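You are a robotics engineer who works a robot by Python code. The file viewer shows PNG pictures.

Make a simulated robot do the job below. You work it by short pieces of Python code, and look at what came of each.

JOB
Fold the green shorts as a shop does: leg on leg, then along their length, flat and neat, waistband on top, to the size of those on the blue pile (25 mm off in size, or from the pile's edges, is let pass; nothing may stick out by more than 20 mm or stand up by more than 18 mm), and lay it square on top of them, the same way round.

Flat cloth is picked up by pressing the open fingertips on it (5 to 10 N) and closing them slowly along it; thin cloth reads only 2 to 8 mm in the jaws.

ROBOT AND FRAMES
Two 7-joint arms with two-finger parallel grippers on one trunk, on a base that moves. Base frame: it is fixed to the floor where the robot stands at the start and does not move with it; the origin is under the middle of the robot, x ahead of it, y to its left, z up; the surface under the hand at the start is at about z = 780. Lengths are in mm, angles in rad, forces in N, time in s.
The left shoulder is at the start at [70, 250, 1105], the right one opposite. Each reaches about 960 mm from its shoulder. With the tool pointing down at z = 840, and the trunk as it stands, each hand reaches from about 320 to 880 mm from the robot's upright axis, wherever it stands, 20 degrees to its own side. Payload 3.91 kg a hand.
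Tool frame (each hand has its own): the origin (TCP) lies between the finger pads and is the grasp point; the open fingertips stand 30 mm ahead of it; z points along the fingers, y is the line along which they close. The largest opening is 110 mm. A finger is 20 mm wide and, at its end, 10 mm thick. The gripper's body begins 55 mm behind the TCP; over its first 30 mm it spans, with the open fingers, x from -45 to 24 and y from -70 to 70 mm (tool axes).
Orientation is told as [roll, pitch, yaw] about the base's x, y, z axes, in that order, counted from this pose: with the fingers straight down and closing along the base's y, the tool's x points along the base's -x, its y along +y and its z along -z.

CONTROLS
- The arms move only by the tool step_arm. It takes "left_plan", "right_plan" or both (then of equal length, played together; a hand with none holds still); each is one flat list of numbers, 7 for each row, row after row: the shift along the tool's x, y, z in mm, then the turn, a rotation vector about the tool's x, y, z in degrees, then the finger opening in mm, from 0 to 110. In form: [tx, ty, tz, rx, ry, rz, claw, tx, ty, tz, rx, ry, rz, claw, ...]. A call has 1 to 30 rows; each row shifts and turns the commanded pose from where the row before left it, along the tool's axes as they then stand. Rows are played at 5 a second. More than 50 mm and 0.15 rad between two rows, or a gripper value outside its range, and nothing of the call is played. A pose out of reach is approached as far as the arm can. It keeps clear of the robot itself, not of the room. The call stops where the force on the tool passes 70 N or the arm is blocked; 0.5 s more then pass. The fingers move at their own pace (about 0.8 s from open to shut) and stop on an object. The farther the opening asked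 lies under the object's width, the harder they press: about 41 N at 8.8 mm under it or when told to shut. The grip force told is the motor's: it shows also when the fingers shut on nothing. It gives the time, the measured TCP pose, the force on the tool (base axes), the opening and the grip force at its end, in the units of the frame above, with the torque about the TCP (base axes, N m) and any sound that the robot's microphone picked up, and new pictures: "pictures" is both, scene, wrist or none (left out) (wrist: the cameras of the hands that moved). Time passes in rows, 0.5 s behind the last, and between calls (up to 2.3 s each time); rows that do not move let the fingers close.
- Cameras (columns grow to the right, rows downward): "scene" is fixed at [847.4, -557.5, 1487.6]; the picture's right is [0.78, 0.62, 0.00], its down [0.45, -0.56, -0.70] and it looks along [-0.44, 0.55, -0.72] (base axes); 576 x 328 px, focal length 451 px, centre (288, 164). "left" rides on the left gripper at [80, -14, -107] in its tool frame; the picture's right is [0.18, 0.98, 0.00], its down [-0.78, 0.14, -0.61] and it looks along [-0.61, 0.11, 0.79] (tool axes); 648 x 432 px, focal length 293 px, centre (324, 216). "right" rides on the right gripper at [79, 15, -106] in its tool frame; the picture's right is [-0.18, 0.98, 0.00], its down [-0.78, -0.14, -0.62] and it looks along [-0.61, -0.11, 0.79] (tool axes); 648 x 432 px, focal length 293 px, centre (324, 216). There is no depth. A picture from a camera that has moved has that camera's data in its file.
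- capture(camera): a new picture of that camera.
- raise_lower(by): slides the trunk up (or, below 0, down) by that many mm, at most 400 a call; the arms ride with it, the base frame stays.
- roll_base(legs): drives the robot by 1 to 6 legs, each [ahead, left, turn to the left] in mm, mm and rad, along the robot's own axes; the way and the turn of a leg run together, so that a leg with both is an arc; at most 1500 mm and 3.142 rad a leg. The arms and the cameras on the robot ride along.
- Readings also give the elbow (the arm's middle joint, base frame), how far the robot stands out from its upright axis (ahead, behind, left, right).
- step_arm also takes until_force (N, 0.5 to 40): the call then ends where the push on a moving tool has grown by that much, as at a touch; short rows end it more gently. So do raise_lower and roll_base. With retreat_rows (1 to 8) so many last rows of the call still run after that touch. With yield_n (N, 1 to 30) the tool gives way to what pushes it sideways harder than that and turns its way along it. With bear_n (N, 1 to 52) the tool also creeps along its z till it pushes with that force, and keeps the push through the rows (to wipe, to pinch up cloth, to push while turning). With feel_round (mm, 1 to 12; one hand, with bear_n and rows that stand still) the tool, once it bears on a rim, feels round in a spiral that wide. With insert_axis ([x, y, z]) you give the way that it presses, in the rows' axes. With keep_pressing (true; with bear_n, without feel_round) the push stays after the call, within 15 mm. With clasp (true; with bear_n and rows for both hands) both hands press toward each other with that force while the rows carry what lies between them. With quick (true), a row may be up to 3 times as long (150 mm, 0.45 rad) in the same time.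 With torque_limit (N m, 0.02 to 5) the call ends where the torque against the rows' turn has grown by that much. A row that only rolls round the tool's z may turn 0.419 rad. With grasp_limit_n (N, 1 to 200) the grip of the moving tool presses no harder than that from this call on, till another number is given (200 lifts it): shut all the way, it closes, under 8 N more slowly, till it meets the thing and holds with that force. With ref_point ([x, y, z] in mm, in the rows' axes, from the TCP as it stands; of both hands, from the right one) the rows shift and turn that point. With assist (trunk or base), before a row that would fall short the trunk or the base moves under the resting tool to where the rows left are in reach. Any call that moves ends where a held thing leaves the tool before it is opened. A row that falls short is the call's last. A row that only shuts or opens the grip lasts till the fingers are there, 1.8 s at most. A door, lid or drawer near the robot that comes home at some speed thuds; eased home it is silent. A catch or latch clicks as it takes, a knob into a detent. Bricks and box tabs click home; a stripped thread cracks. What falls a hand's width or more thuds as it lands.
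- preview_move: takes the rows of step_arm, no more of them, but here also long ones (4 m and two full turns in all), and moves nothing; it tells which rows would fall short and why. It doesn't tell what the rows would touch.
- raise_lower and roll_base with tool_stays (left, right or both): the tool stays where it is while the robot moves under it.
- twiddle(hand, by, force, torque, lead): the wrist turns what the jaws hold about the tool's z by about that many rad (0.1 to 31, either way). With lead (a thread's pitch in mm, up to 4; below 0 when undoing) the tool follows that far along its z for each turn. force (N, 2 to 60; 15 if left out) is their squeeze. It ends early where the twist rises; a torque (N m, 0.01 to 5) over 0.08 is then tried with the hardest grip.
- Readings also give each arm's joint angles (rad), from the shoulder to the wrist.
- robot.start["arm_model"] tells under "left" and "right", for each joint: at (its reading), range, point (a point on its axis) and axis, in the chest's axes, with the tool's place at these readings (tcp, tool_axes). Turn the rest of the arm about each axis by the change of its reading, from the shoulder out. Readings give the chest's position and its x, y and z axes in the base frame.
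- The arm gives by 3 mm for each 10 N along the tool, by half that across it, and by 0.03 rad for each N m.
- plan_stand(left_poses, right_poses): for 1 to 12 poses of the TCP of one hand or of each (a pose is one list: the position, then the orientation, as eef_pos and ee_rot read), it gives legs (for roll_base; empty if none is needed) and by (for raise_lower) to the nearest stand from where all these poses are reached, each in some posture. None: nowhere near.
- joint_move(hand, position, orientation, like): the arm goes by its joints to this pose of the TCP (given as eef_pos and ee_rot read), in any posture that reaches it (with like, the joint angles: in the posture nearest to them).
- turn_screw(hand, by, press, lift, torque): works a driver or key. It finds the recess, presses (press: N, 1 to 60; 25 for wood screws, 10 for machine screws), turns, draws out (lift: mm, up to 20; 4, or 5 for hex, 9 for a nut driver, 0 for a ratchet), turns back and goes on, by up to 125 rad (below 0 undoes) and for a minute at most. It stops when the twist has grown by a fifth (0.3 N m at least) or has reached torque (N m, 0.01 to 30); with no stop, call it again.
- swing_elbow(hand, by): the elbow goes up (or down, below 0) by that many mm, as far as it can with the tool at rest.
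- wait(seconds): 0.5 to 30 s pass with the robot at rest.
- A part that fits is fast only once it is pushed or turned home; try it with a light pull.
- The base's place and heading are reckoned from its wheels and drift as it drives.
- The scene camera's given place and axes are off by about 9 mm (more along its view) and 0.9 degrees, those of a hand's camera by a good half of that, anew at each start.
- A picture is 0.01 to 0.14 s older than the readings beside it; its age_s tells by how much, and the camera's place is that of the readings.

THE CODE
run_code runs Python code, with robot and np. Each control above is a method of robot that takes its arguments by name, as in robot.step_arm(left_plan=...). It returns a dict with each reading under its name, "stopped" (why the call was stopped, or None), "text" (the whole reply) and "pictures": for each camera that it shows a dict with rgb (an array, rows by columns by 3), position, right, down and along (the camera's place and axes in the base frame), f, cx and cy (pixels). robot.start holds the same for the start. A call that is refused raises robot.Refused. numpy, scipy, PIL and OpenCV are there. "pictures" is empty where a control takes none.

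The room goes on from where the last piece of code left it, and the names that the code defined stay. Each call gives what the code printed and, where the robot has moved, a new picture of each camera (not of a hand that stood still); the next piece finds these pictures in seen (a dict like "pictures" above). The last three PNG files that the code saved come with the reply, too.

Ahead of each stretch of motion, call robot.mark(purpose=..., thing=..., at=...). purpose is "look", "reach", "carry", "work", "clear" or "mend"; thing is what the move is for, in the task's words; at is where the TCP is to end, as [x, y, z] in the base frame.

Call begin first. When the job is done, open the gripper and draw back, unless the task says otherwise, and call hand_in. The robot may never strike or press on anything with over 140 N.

Request:
begin()

```text
The code runs in /workdir/runs/start0.
clock: 0.0
left_eef_pos: [510.4, 150.9, 1018.2]
left_ee_rot: [0.004, 0.007, -0.007]
left_force: [0.0, 0.0, 0.0]
left_wrist_torque: [0.0, 0.0, 0.0]
left_width: 110.0
left_grip_force: 0.1
left_joint angles: [1.381, 0.621, -1.042, 1.967, 1.588, -2.016, 1.3]
left_elbow: [401.0, 469.1, 1052.2]
right_eef_pos: [467.1, -362.6, 1081.8]
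right_ee_rot: [-0.004, 0.0, -0.005]
right_force: [0.0, 0.0, 0.0]
right_wrist_torque: [0.0, 0.0, 0.0]
right_width: 110.0
right_grip_force: 0.0
right_joint angles: [1.546, 1.168, -1.054, 2.028, -1.353, 2.016, -2.231]
right_elbow: [243.1, -610.9, 1111.1]
trunk travel left (down, up): [-540.0, 400.0]
robot x, y, heading: [-1.9, 1.5, -0.003]
stands out: [560.0, 290.0, 550.0, 690.0]
chest position: [4.1, -0.8, 1104.7]
chest axes: [[1.0, 0.0, -0.0036], [0.0, 1.0, 0.0007], [0.0036, -0.0007, 1.0]]
at 0 s; pictures: scene, right, left
```

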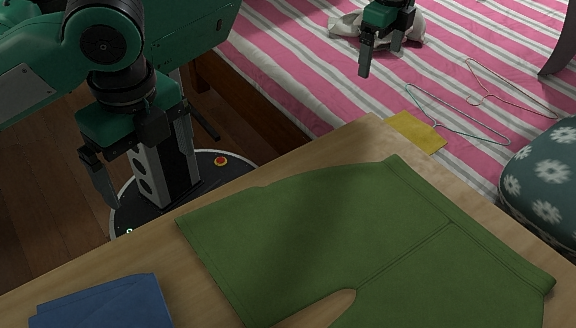

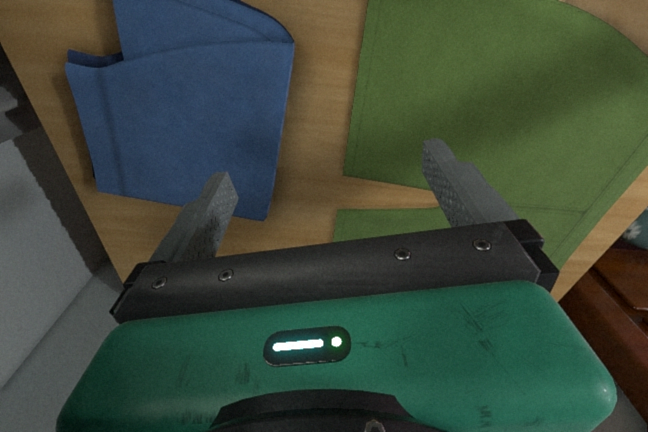

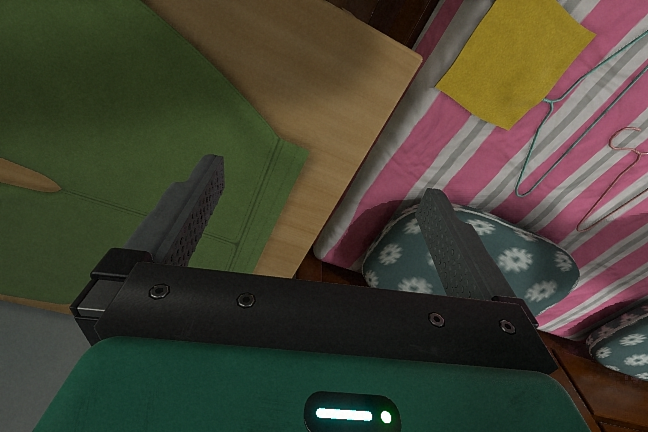

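```python
import numpy as np, cv2
from PIL import Image
print(robot.start.keys())
P=robot.start['pictures']
for k,v in P.items():
    print(k,{a:(b if a!='rgb' else b.shape) for a,b in v.items()})
def proj(c,p):
    p=np.asarray(p,float); d=p-np.array(c['position'])
    z=d@np.array(c['along'])
    return np.stack([c['cx']+c['f']*(d@np.array(c['right']))/z, c['cy']+c['f']*(d@np.array(c['down']))/z],-1)
def ray(c,u,v):
    return np.array(c['along'])+(u-c['cx'])/c['f']*np.array(c['right'])+(v-c['cy'])/c['f']*np.array(c['down'])
def back(c,u,v,z=780):
    d=ray(c,u,v); o=np.array(c['position']); return o+d*(z-o[2])/d[2]
def ortho(c,z=780,x0=200,x1=1000,y0=-800,y1=400,s=1.0,grid=True):
    # image: columns = -y (left is +y), rows = -x (up is +x)
    xs=np.arange(x1,x0,-1/s); ys=np.arange(y1,y0,-1/s)
    X,Y=np.meshgrid(xs,ys,indexing='ij')
    pts=np.stack([X,Y,np.full_like(X,z)],-1)
    uv=proj(c,pts).astype(np.float32)
    dz=(pts-np.array(c['position']))@np.array(c['along'])
    uv[dz<=1]=-10
    im=cv2.remap(np.ascontiguousarray(c['rgb']),uv[...,0],uv[...,1],cv2.INTER_CUBIC)
    im=np.clip((im/255.)**0.7*255,0,255).astype(np.uint8)
    if grid:
        ov=im.copy()
        for x in range(int(np.ceil(x0/100))*100,x1+1,100):
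            r=int((x1-x)*s); cv2.line(ov,(0,r),(im.shape[1],r),(255,255,255),1); cv2.putText(im,str(x),(2,r-2),0,0.45,(255,255,0),1);cv2.putText(ov,str(x),(2,r-2),0,0.45,(255,255,0),1)
        for y in range(int(np.ceil(y0/100))*100,y1+1,100):
            cc=int((y1-y)*s); cv2.line(ov,(cc,0),(cc,im.shape[0]),(255,255,255),1); cv2.putText(im,str(y),(cc+2,12),0,0.45,(255,255,0),1);cv2.putText(ov,str(y),(cc+2,12),0,0.45,(255,255,0),1)
        im=cv2.addWeighted(im,0.7,ov,0.3,0)
    return im
for k in P:
    Image.fromarray(ortho(P[k])).save(f'o_{k}.png')
print(robot.start['arm_model'])
```

```text
dict_keys(['stopped', 'text', 'clock', 'left_eef_pos', 'left_ee_rot', 'left_force', 'left_wrist_torque', 'left_width', 'left_grip_force', 'left_joint angles', 'left_elbow', 'right_eef_pos', 'right_ee_rot', 'right_force', 'right_wrist_torque', 'right_width', 'right_grip_force', 'right_joint angles', 'right_elbow', 'trunk travel left (down, up)', 'robot x, y, heading', 'stands out', 'chest position', 'chest axes', 'pictures', 'arm_model'])
scene {'position': array([ 847.4, -557.5, 1487.6]), 'right': array([0.7808, 0.6248, 0.    ]), 'down': array([ 0.4473, -0.559 , -0.6982]), 'along': array([-0.4362,  0.5451, -0.7159]), 'f': 450.6, 'cx': 288.0, 'cy': 164.0, 'age_s': 0.088, 'rgb': (328, 576, 3)}
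right {'position': array([ 387.6, -347.8, 1187.2]), 'right': array([ 0.1832,  0.9831, -0.0033]), 'down': array([ 0.7746, -0.1422,  0.6163]), 'along': array([ 0.6054, -0.1154, -0.7875]), 'f': 293.4, 'cx': 324.0, 'cy': 216.0, 'age_s': 0.054, 'rgb': (432, 648, 3)}
left {'position': array([ 431.5,  137.2, 1126.4]), 'right': array([-0.1707,  0.9853,  0.0037]), 'down': array([0.7812, 0.133 , 0.6099]), 'along': array([ 0.6005,  0.1069, -0.7925]), 'f': 293.4, 'cx': 324.0, 'cy': 216.0, 'age_s': 0.029, 'rgb': (432, 648, 3)}
{'left': {'at': [1.38108, 0.62134, -1.04283, 1.96681, 1.58825, -2.01655, 1.30114], 'range': [[-1.15192, 2.96706], [-0.40143, 2.56563], [-2.56563, 2.56563], [0.03491, 2.51327], [-2.86234, 2.86234], [-2.00713, 2.00713], [-3.00197, 3.00197]], 'point': [[66.0, 175.2, 0.4], [66.0, 250.8, 0.4], [161.9, 320.7, -17.7], [397.4, 469.6, -51.9], [444.4, 371.7, -0.8], [503.2, 152.2, 107.3], [503.2, 152.3, 52.3]], 'axis': [[0.0, -1.0, 0.0007], [0.1851, 0.0007, 0.9827], [-0.799, -0.5821, 0.151], [0.1283, -0.4103, -0.9029], [-0.2338, 0.8722, -0.4296], [-0.9659, -0.259, -0.0002], [0.0003, -0.0018, 1.0]], 'slides': [False, False, False, False, False, False, False], 'tcp': [503.1, 152.5, -82.7], 'tool_axes': [[-1.0, 0.0077, 0.0003], [0.0077, 1.0, 0.0018], [-0.0003, 0.0018, -1.0]]}, 'right': {'at': [1.54723, 1.1678, -1.05418, 2.02825, -1.35176, 2.01568, -2.22983], 'range': [[-1.15192, 2.96706], [-0.40143, 2.56563], [-2.56563, 2.56563], [0.03491, 2.51327], [-2.86234, 2.86234], [-2.00713, 2.00713], [-3.00197, 3.00197]], 'point': [[66.0, -173.6, 0.7], [66.0, -249.2, 0.8], [113.1, -359.6, -0.1], [239.1, -610.3, 7.4], [318.7, -539.4, 62.6], [457.9, -360.1, 171.2], [458.3, -360.4, 116.2]], 'axis': [[0.0, -1.0, 0.0007], [-0.02, -0.0007, -0.9998], [0.3921, -0.9199, -0.0072], [-0.4369, -0.1931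, 0.8786], [0.5531, 0.7126, 0.4316], [-0.7873, 0.6164, -0.0088], [0.0078, -0.0043, -1.0]], 'slides': [False, False, False, False, False, False, False], 'tcp': [459.4, -361.0, -18.8], 'tool_axes': [[-1.0, 0.0052, -0.0078], [0.0052, 1.0, -0.0043], [0.0078, -0.0043, -1.0]]}}
at 0 s; pictures: o_scene.png, o_right.png, o_left.png
```

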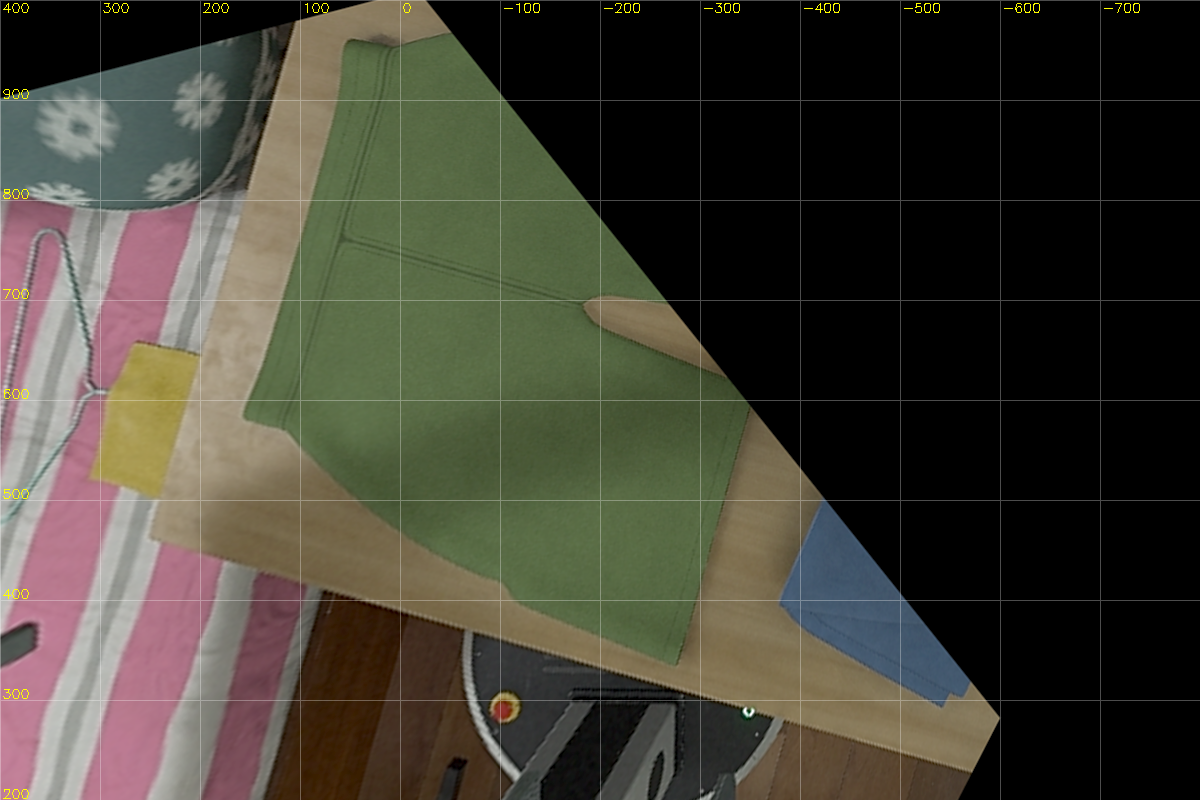

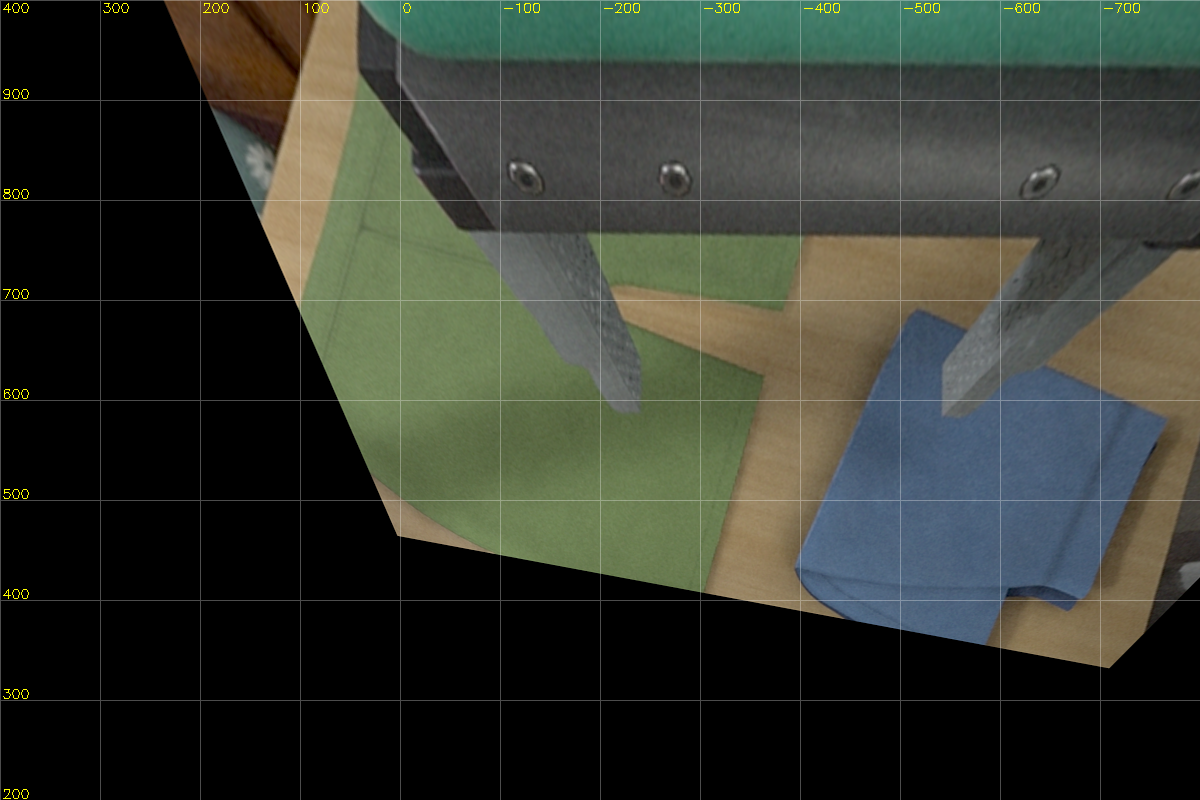

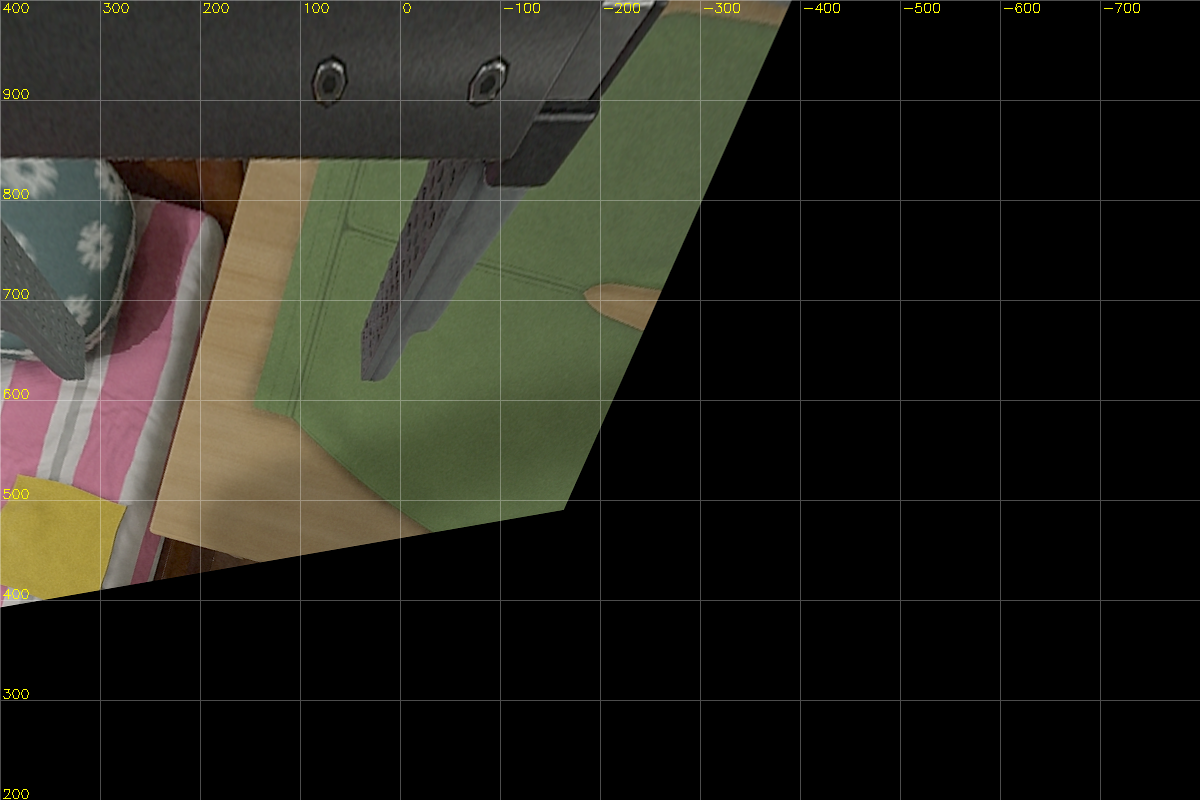

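```python
def up(c,box=None,s=3,g=0.7):
    im=c['rgb']
    if box: im=im[box[1]:box[3],box[0]:box[2]]
    im=cv2.resize(im,None,fx=s,fy=s,interpolation=cv2.INTER_CUBIC)
    return np.clip((im/255.)**g*255,0,255).astype(np.uint8)
Image.fromarray(up(P['right'],(40,0,340,240),4,0.6)).save('a.png')
Image.fromarray(up(P['scene'],None,2.5)).save('b.png')
Image.fromarray(up(P['scene'],(0,250,200,328),6,0.6)).save('c.png')
```

```text
at 0 s; pictures: a.png, b.png, c.png
```

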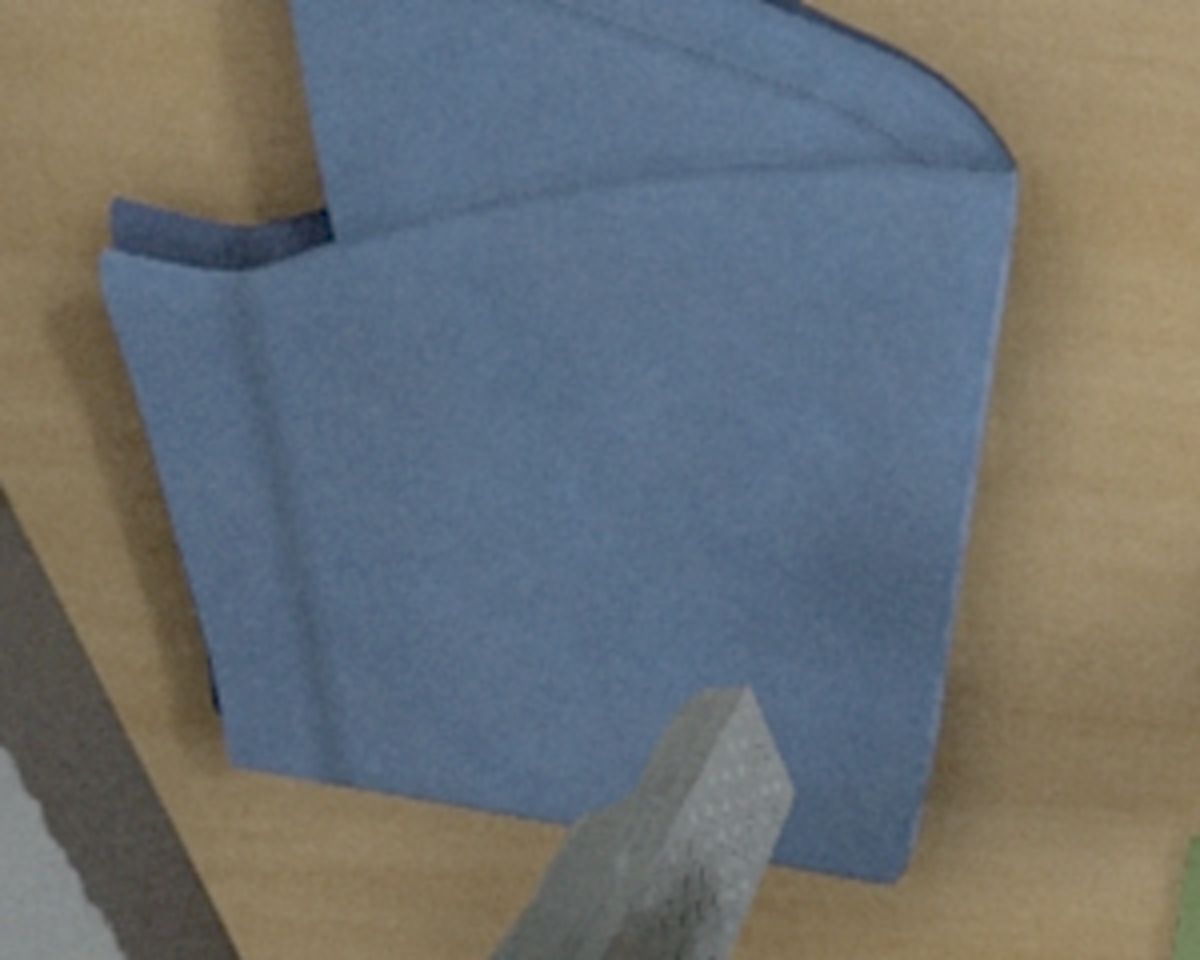

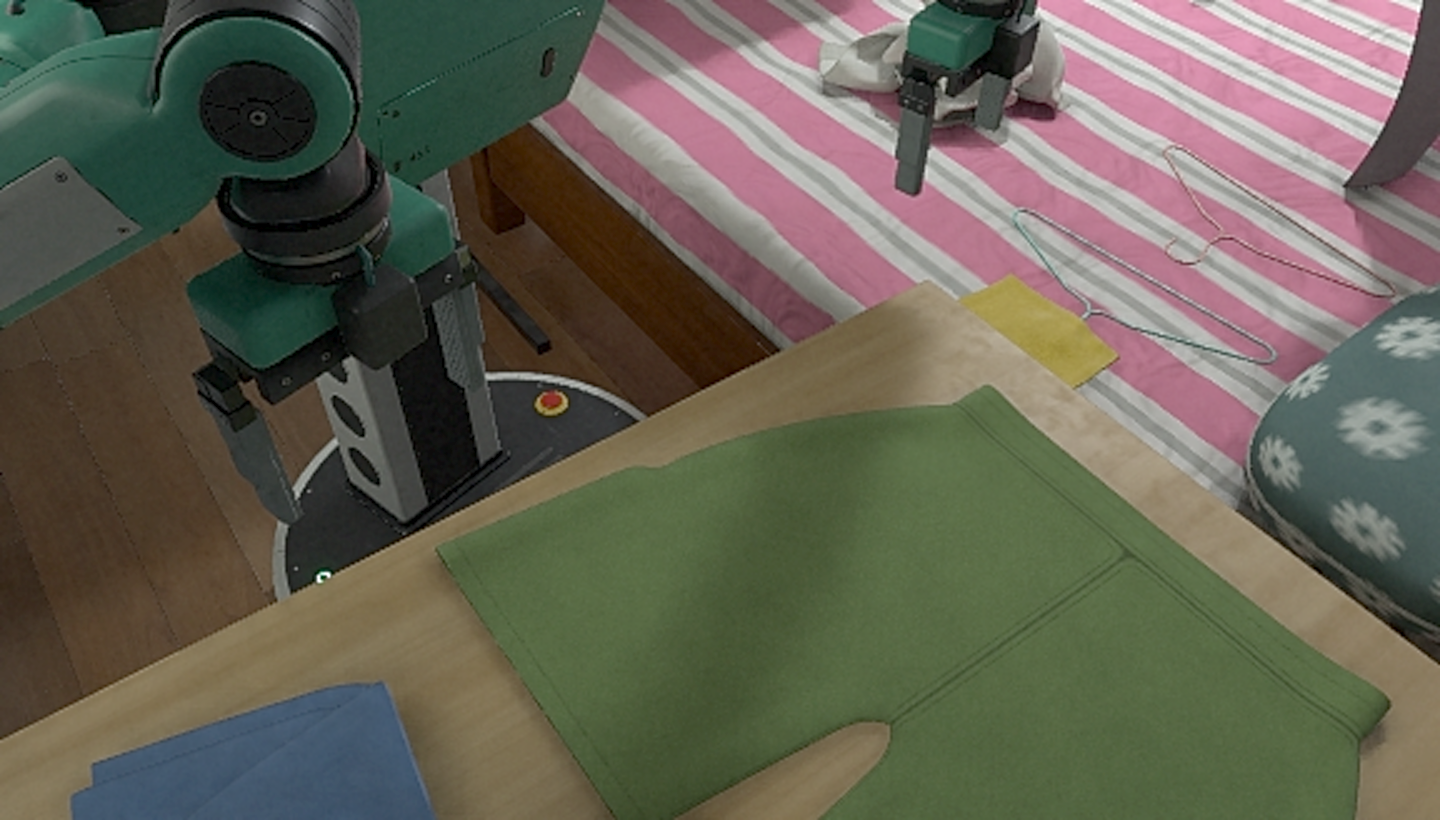

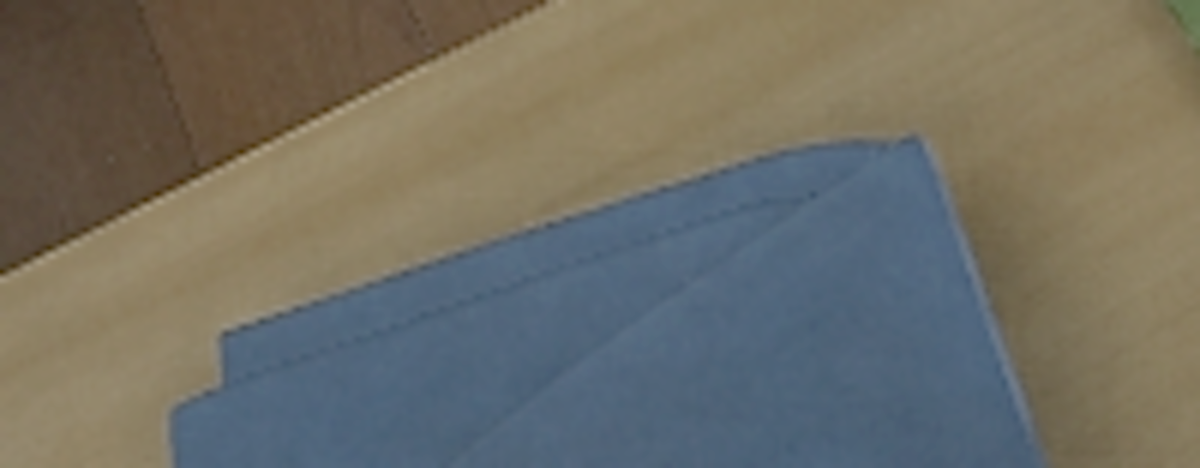

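```python
def avgcap(name,n=6):
    ims=[];c=None
    for i in range(n):
        r=robot.capture(camera=name)
        c=r['pictures'][name]; ims.append(c['rgb'].astype(np.float32))
    c=dict(c); c['rgb']=np.clip(np.mean(ims,0),0,255).astype(np.uint8); c['clock']=r.get('clock'); return c
r=robot.capture(camera='right'); print(r.keys(), r['text'])
S0={k:avgcap(k,4) for k in ['scene','left','right']}
print([S0[k]['clock'] for k in S0])
def tri(obs):
    A=np.zeros((3,3));b=np.zeros(3)
    for c,u,v in obs:
        d=ray(c,u,v);d=d/np.linalg.norm(d);M=np.eye(3)-np.outer(d,d);A+=M;b+=M@np.array(c['position'])
    p=np.linalg.solve(A,b)
    return p.round(1),[ (proj(c,p)-[u,v]).round(1) for c,u,v in obs]
def upg(c,box,s=4,g=0.65,step=20):
    im=up(c,box,s,g).copy()
    for u in range((box[0]+step-1)//step*step,box[2],step):
        x=int((u-box[0]+0.5)*s); cv2.line(im,(x,0),(x,8),(255,255,0),1); cv2.putText(im,str(u),(x+2,18),0,0.4,(255,255,0),1)
    for v in range((box[1]+step-1)//step*step,box[3],step):
        y=int((v-box[1]+0.5)*s); cv2.line(im,(0,y),(8,y),(255,255,0),1); cv2.putText(im,str(v),(10,y+4),0,0.4,(255,255,0),1)
    return im
Image.fromarray(upg(S0['right'],(300,0,648,260),4)).save('a.png')
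Image.fromarray(upg(S0['left'],(0,0,440,330),3)).save('b.png')
Image.fromarray(upg(S0['scene'],(280,100,576,328),4)).save('c.png')
```

```text
dict_keys(['stopped', 'text', 'taken', 'pictures']) taken
[None, None, None]
at 0 s; pictures: a.png, b.png, c.png
```

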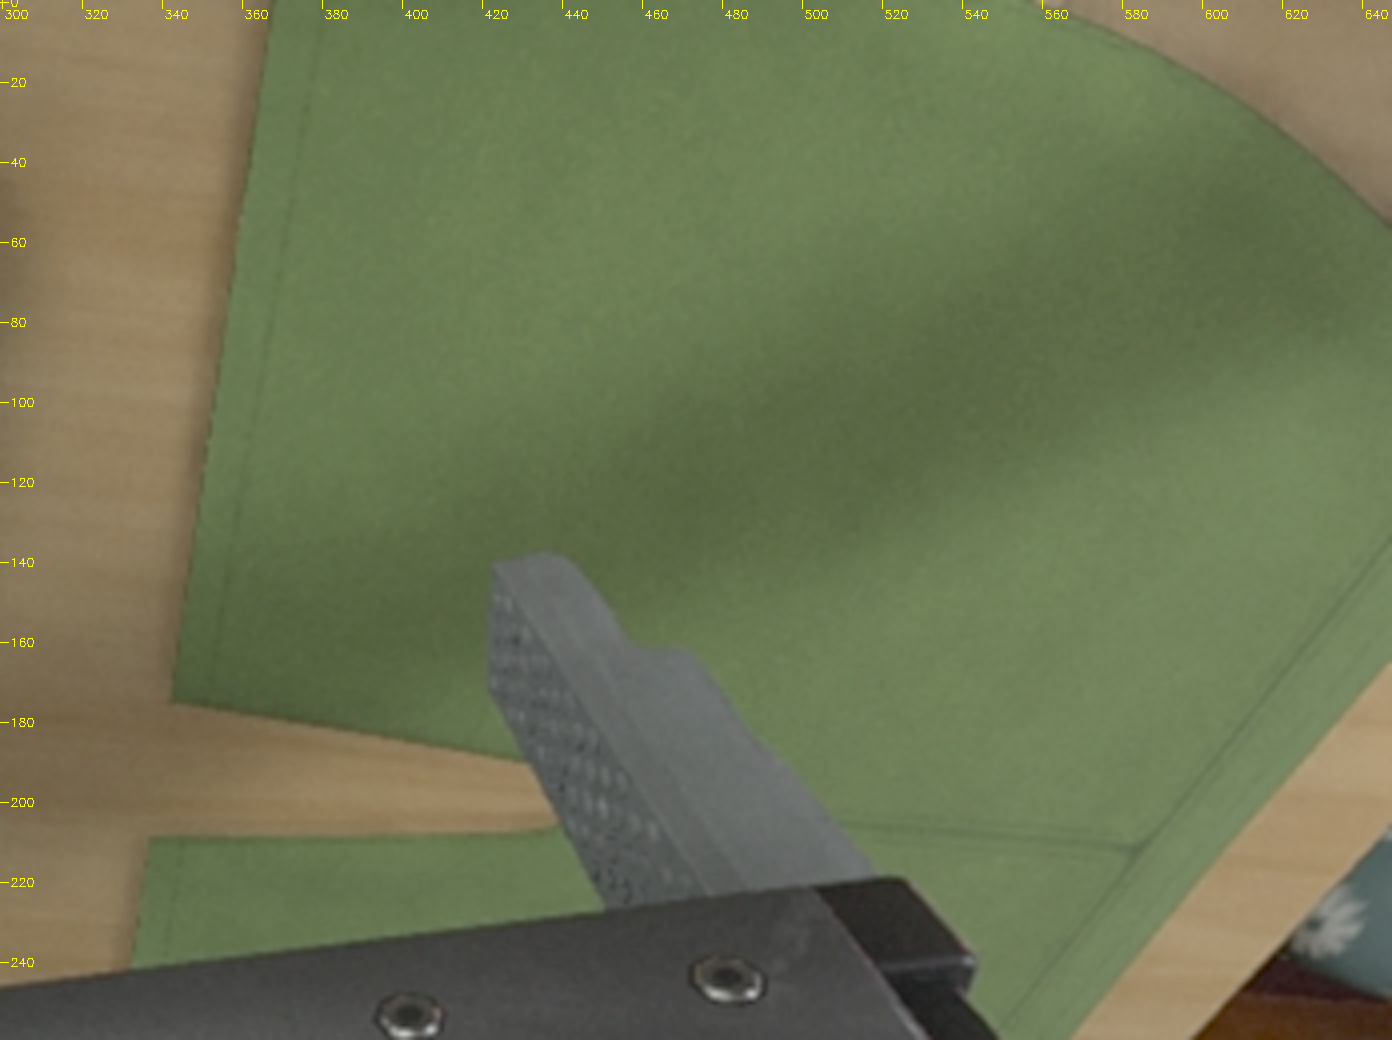

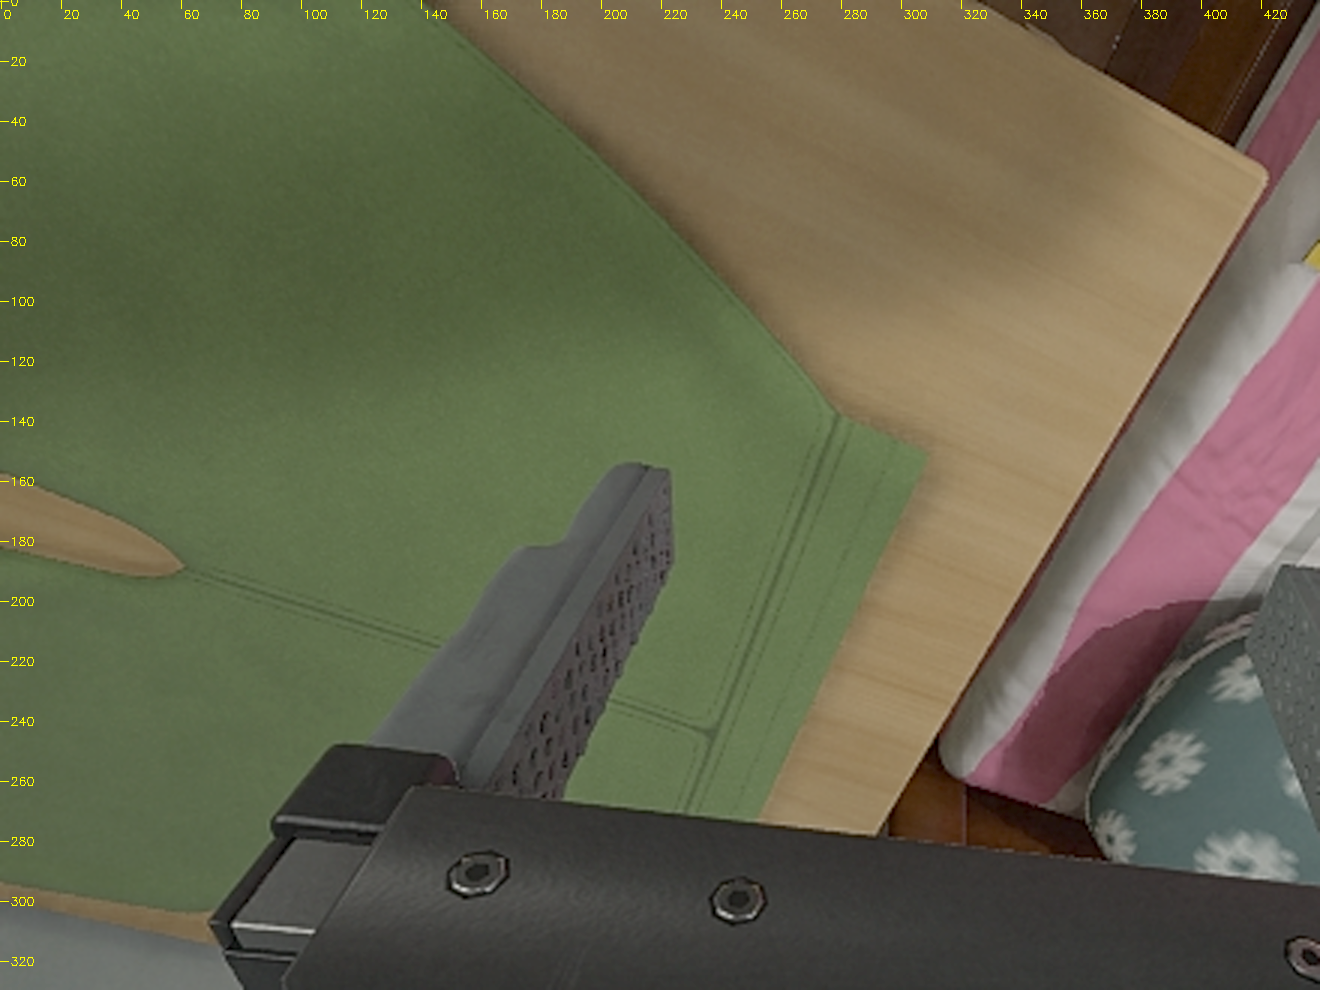

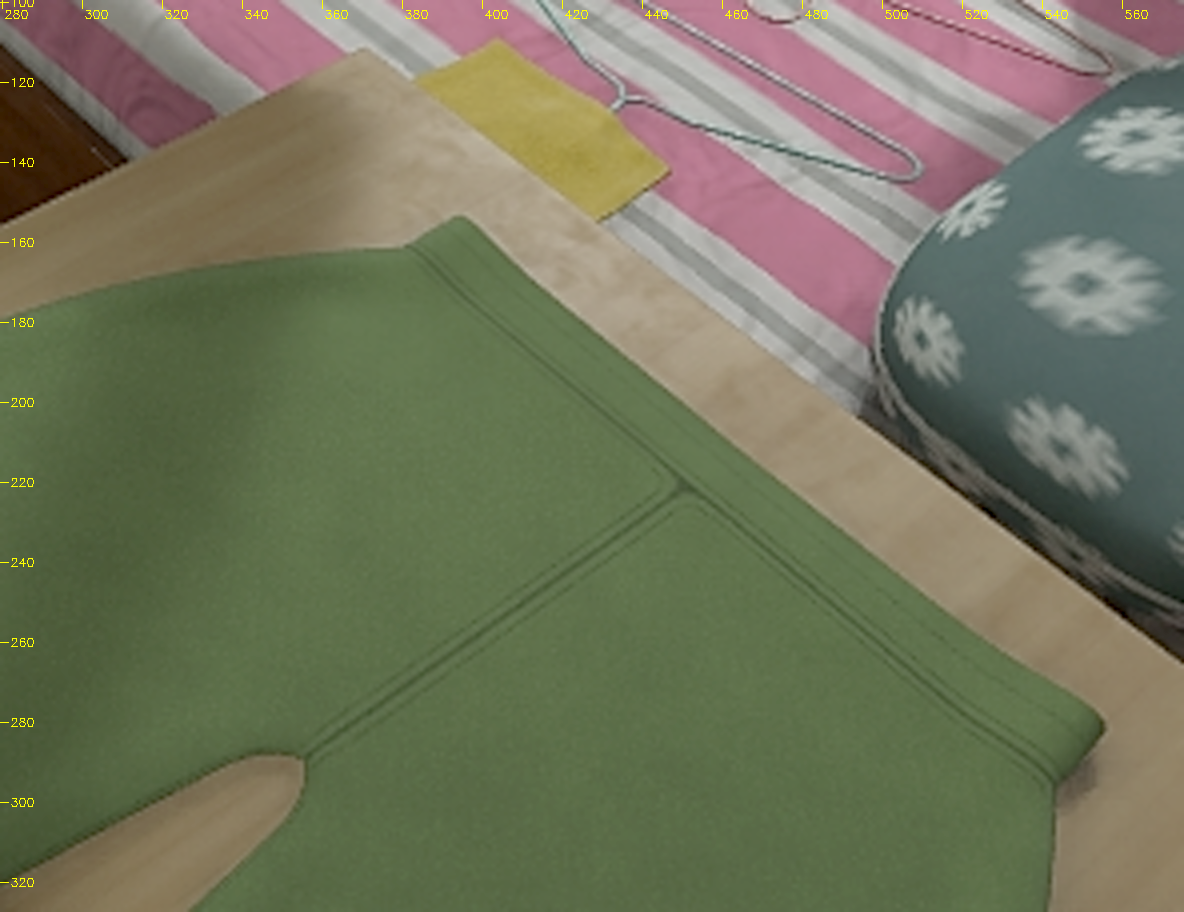

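```python
sc,L,Rr=S0['scene'],S0['left'],S0['right']
print('T',tri([(sc,450,221.3),(L,236,244),(Rr,583,211.5)]))
print('T LR',tri([(L,236,244),(Rr,583,211.5)]))
print('T sL',tri([(L,236,244),(sc,450,221.3)]))
print('crotch',tri([(sc,355.3,289.5),(L,61,188.5)]))
print('wb near low',tri([(sc,381,160.5),(L,278.3,137)]))
print('wb near top',tri([(sc,394.5,153),(L,308.5,151)]))
print('table corner',tri([(sc,370,110.8),(L,423.5,57)]))
print('blue fold near',tri([(sc,153,272.5),(Rr,293.7,41)]))
for n,c,u,v in [('T',L,236,244),('T',Rr,583,211.5),('T',sc,450,221.3),('crotch',L,61,188.5),('crotch',sc,355.3,289.5),('hem in near',Rr,342,174.5),('hem in far',Rr,336.5,209),('hem out near',sc,174.5,219.3),('wb far',sc,555.5,281),('wb far low',sc,543,294.5),('wbnear',L,308.5,151),('wbnear',sc,394.5,153),('far edge',L,0,296),('far edge',L,60,303.5),('table far',L,0,299),('table far',L,70,314)]:
    print(n,back(c,u,v,784).round(0))
for z in (800,810,820):
  print(z,[back(Rr,u,v,z).round(0)[:2].tolist() for u,v in [(293.7,41),(264,220),(97.5,190.5),(65.5,63),(123.5,59.5),(112.5,0)]], [back(sc,u,v,z).round(0)[:2].tolist() for u,v in [(153,272.5),(36.5,305.5),(28.5,318)]])
# base
for n,u,v in [('estop',220.5,161),('col fl',201,182),('col fr',163,209)]:
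    print(n,[back(sc,u,v,z).round(0) for z in (200,300,400)])
```

```text
T (array([768.9,  48.4, 782.1]), [array([2.4, 4.2]), array([-4.2, -1.7]), array([ 9.1, -1.7])])
T LR (array([787.2,  50.9, 765.2]), [array([ 0. , -0.5]), array([0.1, 0.4])])
T sL (array([763.4,  54.3, 786.8]), [array([-1.1, -1.8]), array([ 1.6, -0.6])])
crotch (array([ 700.3, -181.5,  784. ]), [array([2.7, 0. ]), array([-2.8, -2.8])])
wb near low (array([575.7, 107.6, 792.3]), [array([ 0.7, -0.1]), array([-0.6, -1.1])])
wb near top (array([587.2, 145.6, 793.2]), [array([ 0.5, -0.1]), array([-0.5, -0.9])])
table corner (array([465.4, 246.9, 786.9]), [array([ 1.2, -0.3]), array([-1.1, -2.8])])
blue fold near (array([ 426.4, -389.7,  825.4]), [array([ 0.3, -0.1]), array([-0.5, -0.2])])
T [770.  55. 784.]
T [768.  33. 784.]
T [761.  53. 784.]
crotch [ 705. -179.  784.]
crotch [ 697. -184.  784.]
hem in near [ 621. -364.  784.]
hem in far [ 686. -383.  784.]
hem out near [ 340. -277.  784.]
wb far [960.  47. 784.]
wb far low [951.   7. 784.]
wbnear [593. 147. 784.]
wbnear [583. 154. 784.]
far edge [ 976. -376.  784.]
far edge [ 982. -276.  784.]
table far [ 986. -380.  784.]
table far [1015. -269.  784.]
800 [[429.0, -392.0], [675.0, -506.0], [571.0, -746.0], [402.0, -665.0], [411.0, -595.0], [357.0, -573.0]] [[410.0, -384.0], [310.0, -542.0], [319.0, -562.0]]
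810 [[428.0, -391.0], [668.0, -502.0], [566.0, -736.0], [401.0, -657.0], [410.0, -589.0], [358.0, -567.0]] [[416.0, -386.0], [317.0, -542.0], [327.0, -562.0]]
820 [[427.0, -390.0], [660.0, -498.0], [561.0, -725.0], [401.0, -649.0], [410.0, -582.0], [359.0, -561.0]] [[423.0, -389.0], [325.0, -543.0], [335.0, -562.0]]
estop [array([-159.,  267.,  200.]), array([-81., 203., 300.]), array([ -3., 139., 400.])]
col fl [array([-138.,  139.,  200.]), array([-61.,  85., 300.]), array([ 15.,  31., 400.])]
col fr [array([-149.,  -40.,  200.]), array([-72., -80., 300.]), array([   6., -120.,  400.])]
at 0 s; pictures: none, as the robot has not moved
```

```python
Image.fromarray(up(Rr,None,2.2,0.5)).save('a.png')
Image.fromarray(up(L,None,2.2,0.5)).save('b.png')
TH=np.radians(-15.6)
nv=np.array([np.cos(TH),np.sin(TH),0]); tv=np.array([-np.sin(TH),np.cos(TH),0]); zv=np.array([0,0,1.])
def T(p): p=np.asarray(p,float); return np.array([p@nv,p@tv,p[2]])
def W(n,t,z): return n*nv+t*tv+z*zv
def orthoT(c,z=782,n0=300,n1=1150,t0=-700,t1=450,s=1.0,grid=100,g=0.7):
    ns=np.arange(n1,n0,-1/s); ts=np.arange(t1,t0,-1/s)
    N,Tt=np.meshgrid(ns,ts,indexing='ij')
    pts=N[...,None]*nv+Tt[...,None]*tv+z*zv
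    uv=proj(c,pts).astype(np.float32)
    dz=(pts-np.array(c['position']))@np.array(c['along'])
    uv[dz<=1]=-10
    im=cv2.remap(np.ascontiguousarray(c['rgb']),uv[...,0],uv[...,1],cv2.INTER_CUBIC)
    im=np.clip((im/255.)**g*255,0,255).astype(np.uint8)
    if grid:
        ov=im.copy()
        xs=range(int(np.ceil(n0/grid))*grid,int(n1)+1,grid); ys=range(int(np.ceil(t0/grid))*grid,int(t1)+1,grid)
        for x in xs: r=int((n1-x)*s); cv2.line(ov,(0,r),(im.shape[1],r),(255,255,255),1)
        for y in ys: cc=int((t1-y)*s); cv2.line(ov,(cc,0),(cc,im.shape[0]),(255,255,255),1)
        im=cv2.addWeighted(im,0.75,ov,0.25,0)
        for x in xs: r=int((n1-x)*s); cv2.putText(im,str(x),(2,r-2),0,0.45,(255,255,0),1)
        for y in ys: cc=int((t1-y)*s); cv2.putText(im,str(y),(cc+2,12),0,0.45,(255,255,0),1)
    return im
Image.fromarray(orthoT(sc,784)).save('c.png')
```

```text
at 0 s; pictures: a.png, b.png, c.png
```

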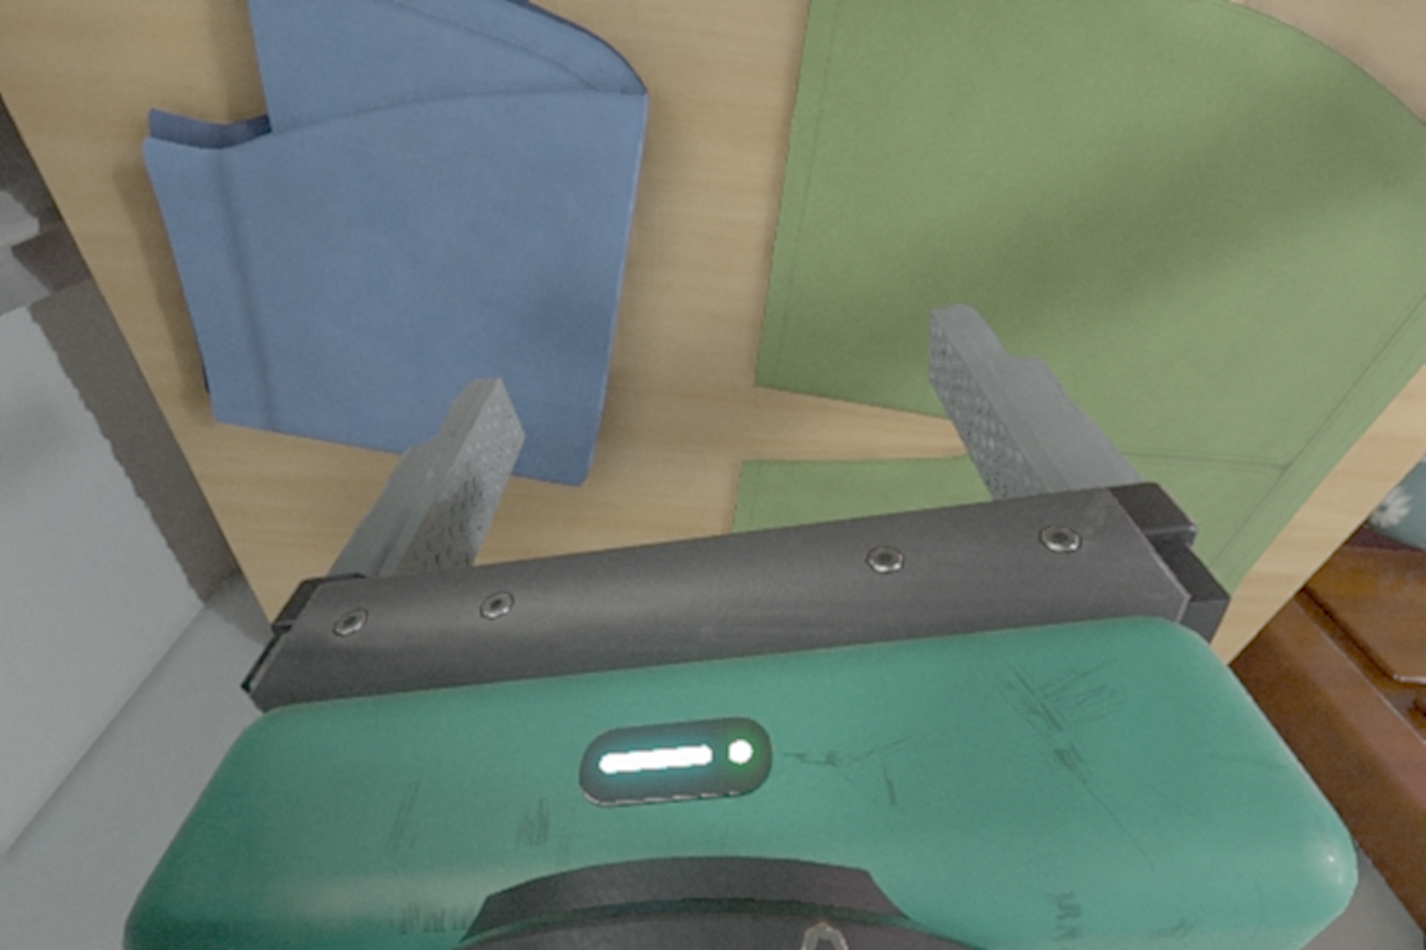

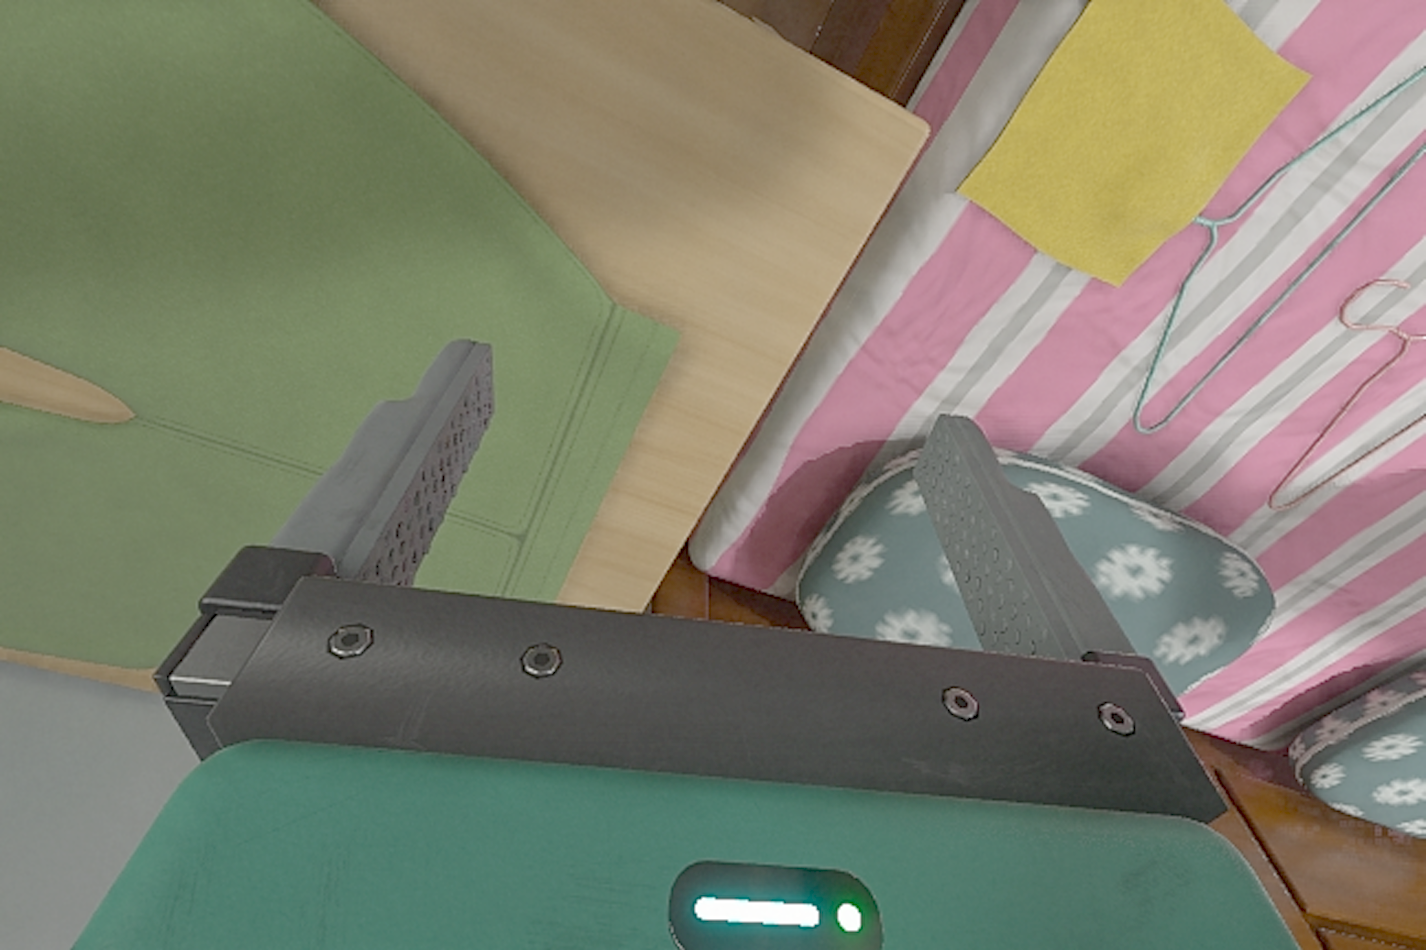

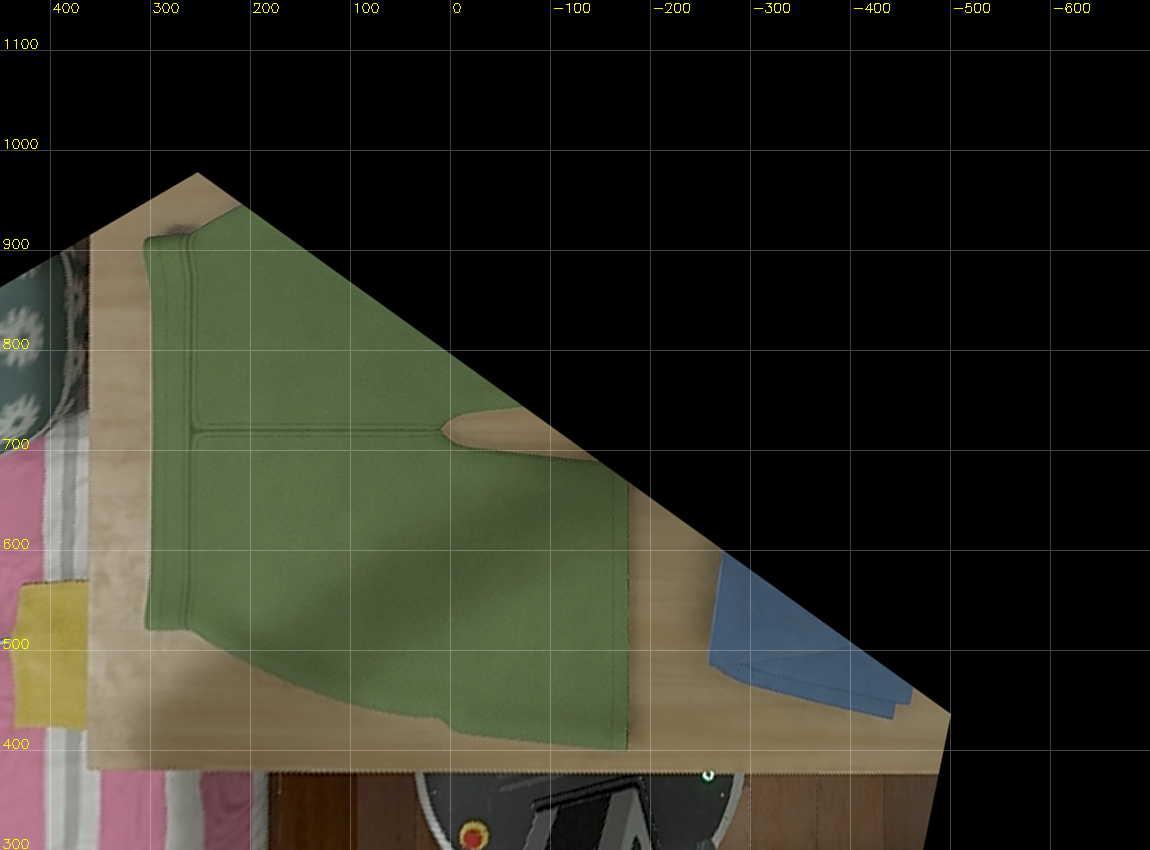

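```python
cam=T(Rr['position']); print('cam',cam)
for n,u,v in [('corner',93,272),('corner',2,388),('shadow1',14,142),('shadow2',60,215),('shadow3',107,262),('tableR',0,42),('tableR',123,283),('thing',17,100),('thing',6,115),('thing',40,128)]:
    d=T(ray(Rr,u,v)); print(n,'dir',(d/np.abs(d[1])).round(3),'z780',T(back(Rr,u,v)).round(0),[ (cam+d*(tt-cam[1])/d[1]).round(0).tolist() for tt in (-640,-700)])
cam=T(L['position']); print('cam',cam)
for n,u,v in [('far',0,299),('far',70,314),('bedend',320,259),('head',556,352),('head',594,414),('head',545,365),('head',595,432)]:
    d=T(ray(L,u,v)); print(n,'z780',T(back(L,u,v)).round(0),[ (cam+d*(tt-cam[0])/d[0]).round(0).tolist() for tt in (1000,1060,1120)])
cam=T(sc['position']); print('cam',cam)
for n,u,v in [('bed',218,50),('bed',310,139),('bedleg',200,92),('baseL',258,167),('baseR',110,215),('baseB',195,149)]:
    print(n,[T(back(sc,u,v,z)).round(0).tolist() for z in (0,250,450)])
Image.fromarray(up(Rr,(0,0,160,432),3,0.45)).save('a.png')
Image.fromarray(up(sc,(0,0,300,260),4,0.5)).save('b.png')
```

```text
cam [ 466.8521245  -230.75461826 1187.2       ]
corner dir [ 1.159 -1.    -0.928] z780 [ 975. -670.  780.] [[941.0, -640.0, 807.0], [1011.0, -700.0, 752.0]]
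corner dir [ 1.171 -1.    -0.423] z780 [ 1595. -1194.   780.] [[946.0, -640.0, 1014.0], [1016.0, -700.0, 989.0]]
shadow1 dir [ 0.5   -1.    -0.922] z780 [ 688. -672.  780.] [[671.0, -640.0, 810.0], [701.0, -700.0, 755.0]]
shadow2 dir [ 0.817 -1.    -0.931] z780 [ 824. -668.  780.] [[801.0, -640.0, 806.0], [850.0, -700.0, 750.0]]
shadow3 dir [ 1.19  -1.    -1.022] z780 [ 941. -629.  780.] [[954.0, -640.0, 769.0], [1025.0, -700.0, 708.0]]
tableR dir [ 0.226 -1.    -1.054] z780 [ 554. -617.  780.] [[559.0, -640.0, 756.0], [573.0, -700.0, 693.0]]
tableR dir [ 1.389 -1.    -1.049] z780 [1006. -619.  780.] [[1035.0, -640.0, 758.0], [1119.0, -700.0, 695.0]]
thing dir [ 0.389 -1.    -1.009] z780 [ 624. -634.  780.] [[626.0, -640.0, 774.0], [649.0, -700.0, 714.0]]
thing dir [ 0.417 -1.    -0.946] z780 [ 646. -661.  780.] [[638.0, -640.0, 800.0], [663.0, -700.0, 743.0]]
thing dir [ 0.497 -1.    -1.038] z780 [ 662. -623.  780.] [[670.0, -640.0, 763.0], [700.0, -700.0, 700.0]]
cam [ 378.70884818  248.18480676 1126.4       ]
far z780 [1060. -105.  780.] [[1000.0, -75.0, 810.0], [1060.0, -106.0, 780.0], [1120.0, -137.0, 749.0]]
far z780 [1058.   12.  780.] [[1000.0, 32.0, 810.0], [1060.0, 11.0, 779.0], [1120.0, -10.0, 748.0]]
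bedend z780 [704. 397. 780.] [[1000.0, 532.0, 465.0], [1060.0, 559.0, 401.0], [1120.0, 587.0, 337.0]]
head z780 [ 749. 1024.  780.] [[1000.0, 1549.0, 546.0], [1060.0, 1674.0, 490.0], [1120.0, 1800.0, 434.0]]
head z780 [ 964. 1463.  780.] [[1000.0, 1537.0, 759.0], [1060.0, 1661.0, 723.0], [1120.0, 1786.0, 688.0]]
head z780 [ 805. 1054.  780.] [[1000.0, 1424.0, 621.0], [1060.0, 1537.0, 572.0], [1120.0, 1651.0, 523.0]]
head z780 [1072. 1621.  780.] [[1000.0, 1478.0, 816.0], [1060.0, 1597.0, 786.0], [1120.0, 1716.0, 756.0]]
cam [ 966.1067591 -309.080475  1487.6      ]
bed [[-1253.0, 760.0, 0.0], [-880.0, 580.0, 250.0], [-582.0, 436.0, 450.0]]
bed [[-287.0, 725.0, 0.0], [-76.0, 551.0, 250.0], [92.0, 412.0, 450.0]]
bedleg [[-938.0, 469.0, 0.0], [-618.0, 338.0, 250.0], [-362.0, 233.0, 450.0]]
baseL [[-276.0, 415.0, 0.0], [-67.0, 294.0, 250.0], [100.0, 196.0, 450.0]]
baseR [[-403.0, -235.0, 0.0], [-173.0, -247.0, 250.0], [11.0, -257.0, 450.0]]
baseB [[-551.0, 237.0, 0.0], [-296.0, 145.0, 250.0], [-92.0, 72.0, 450.0]]
at 0 s; pictures: a.png, b.png
```

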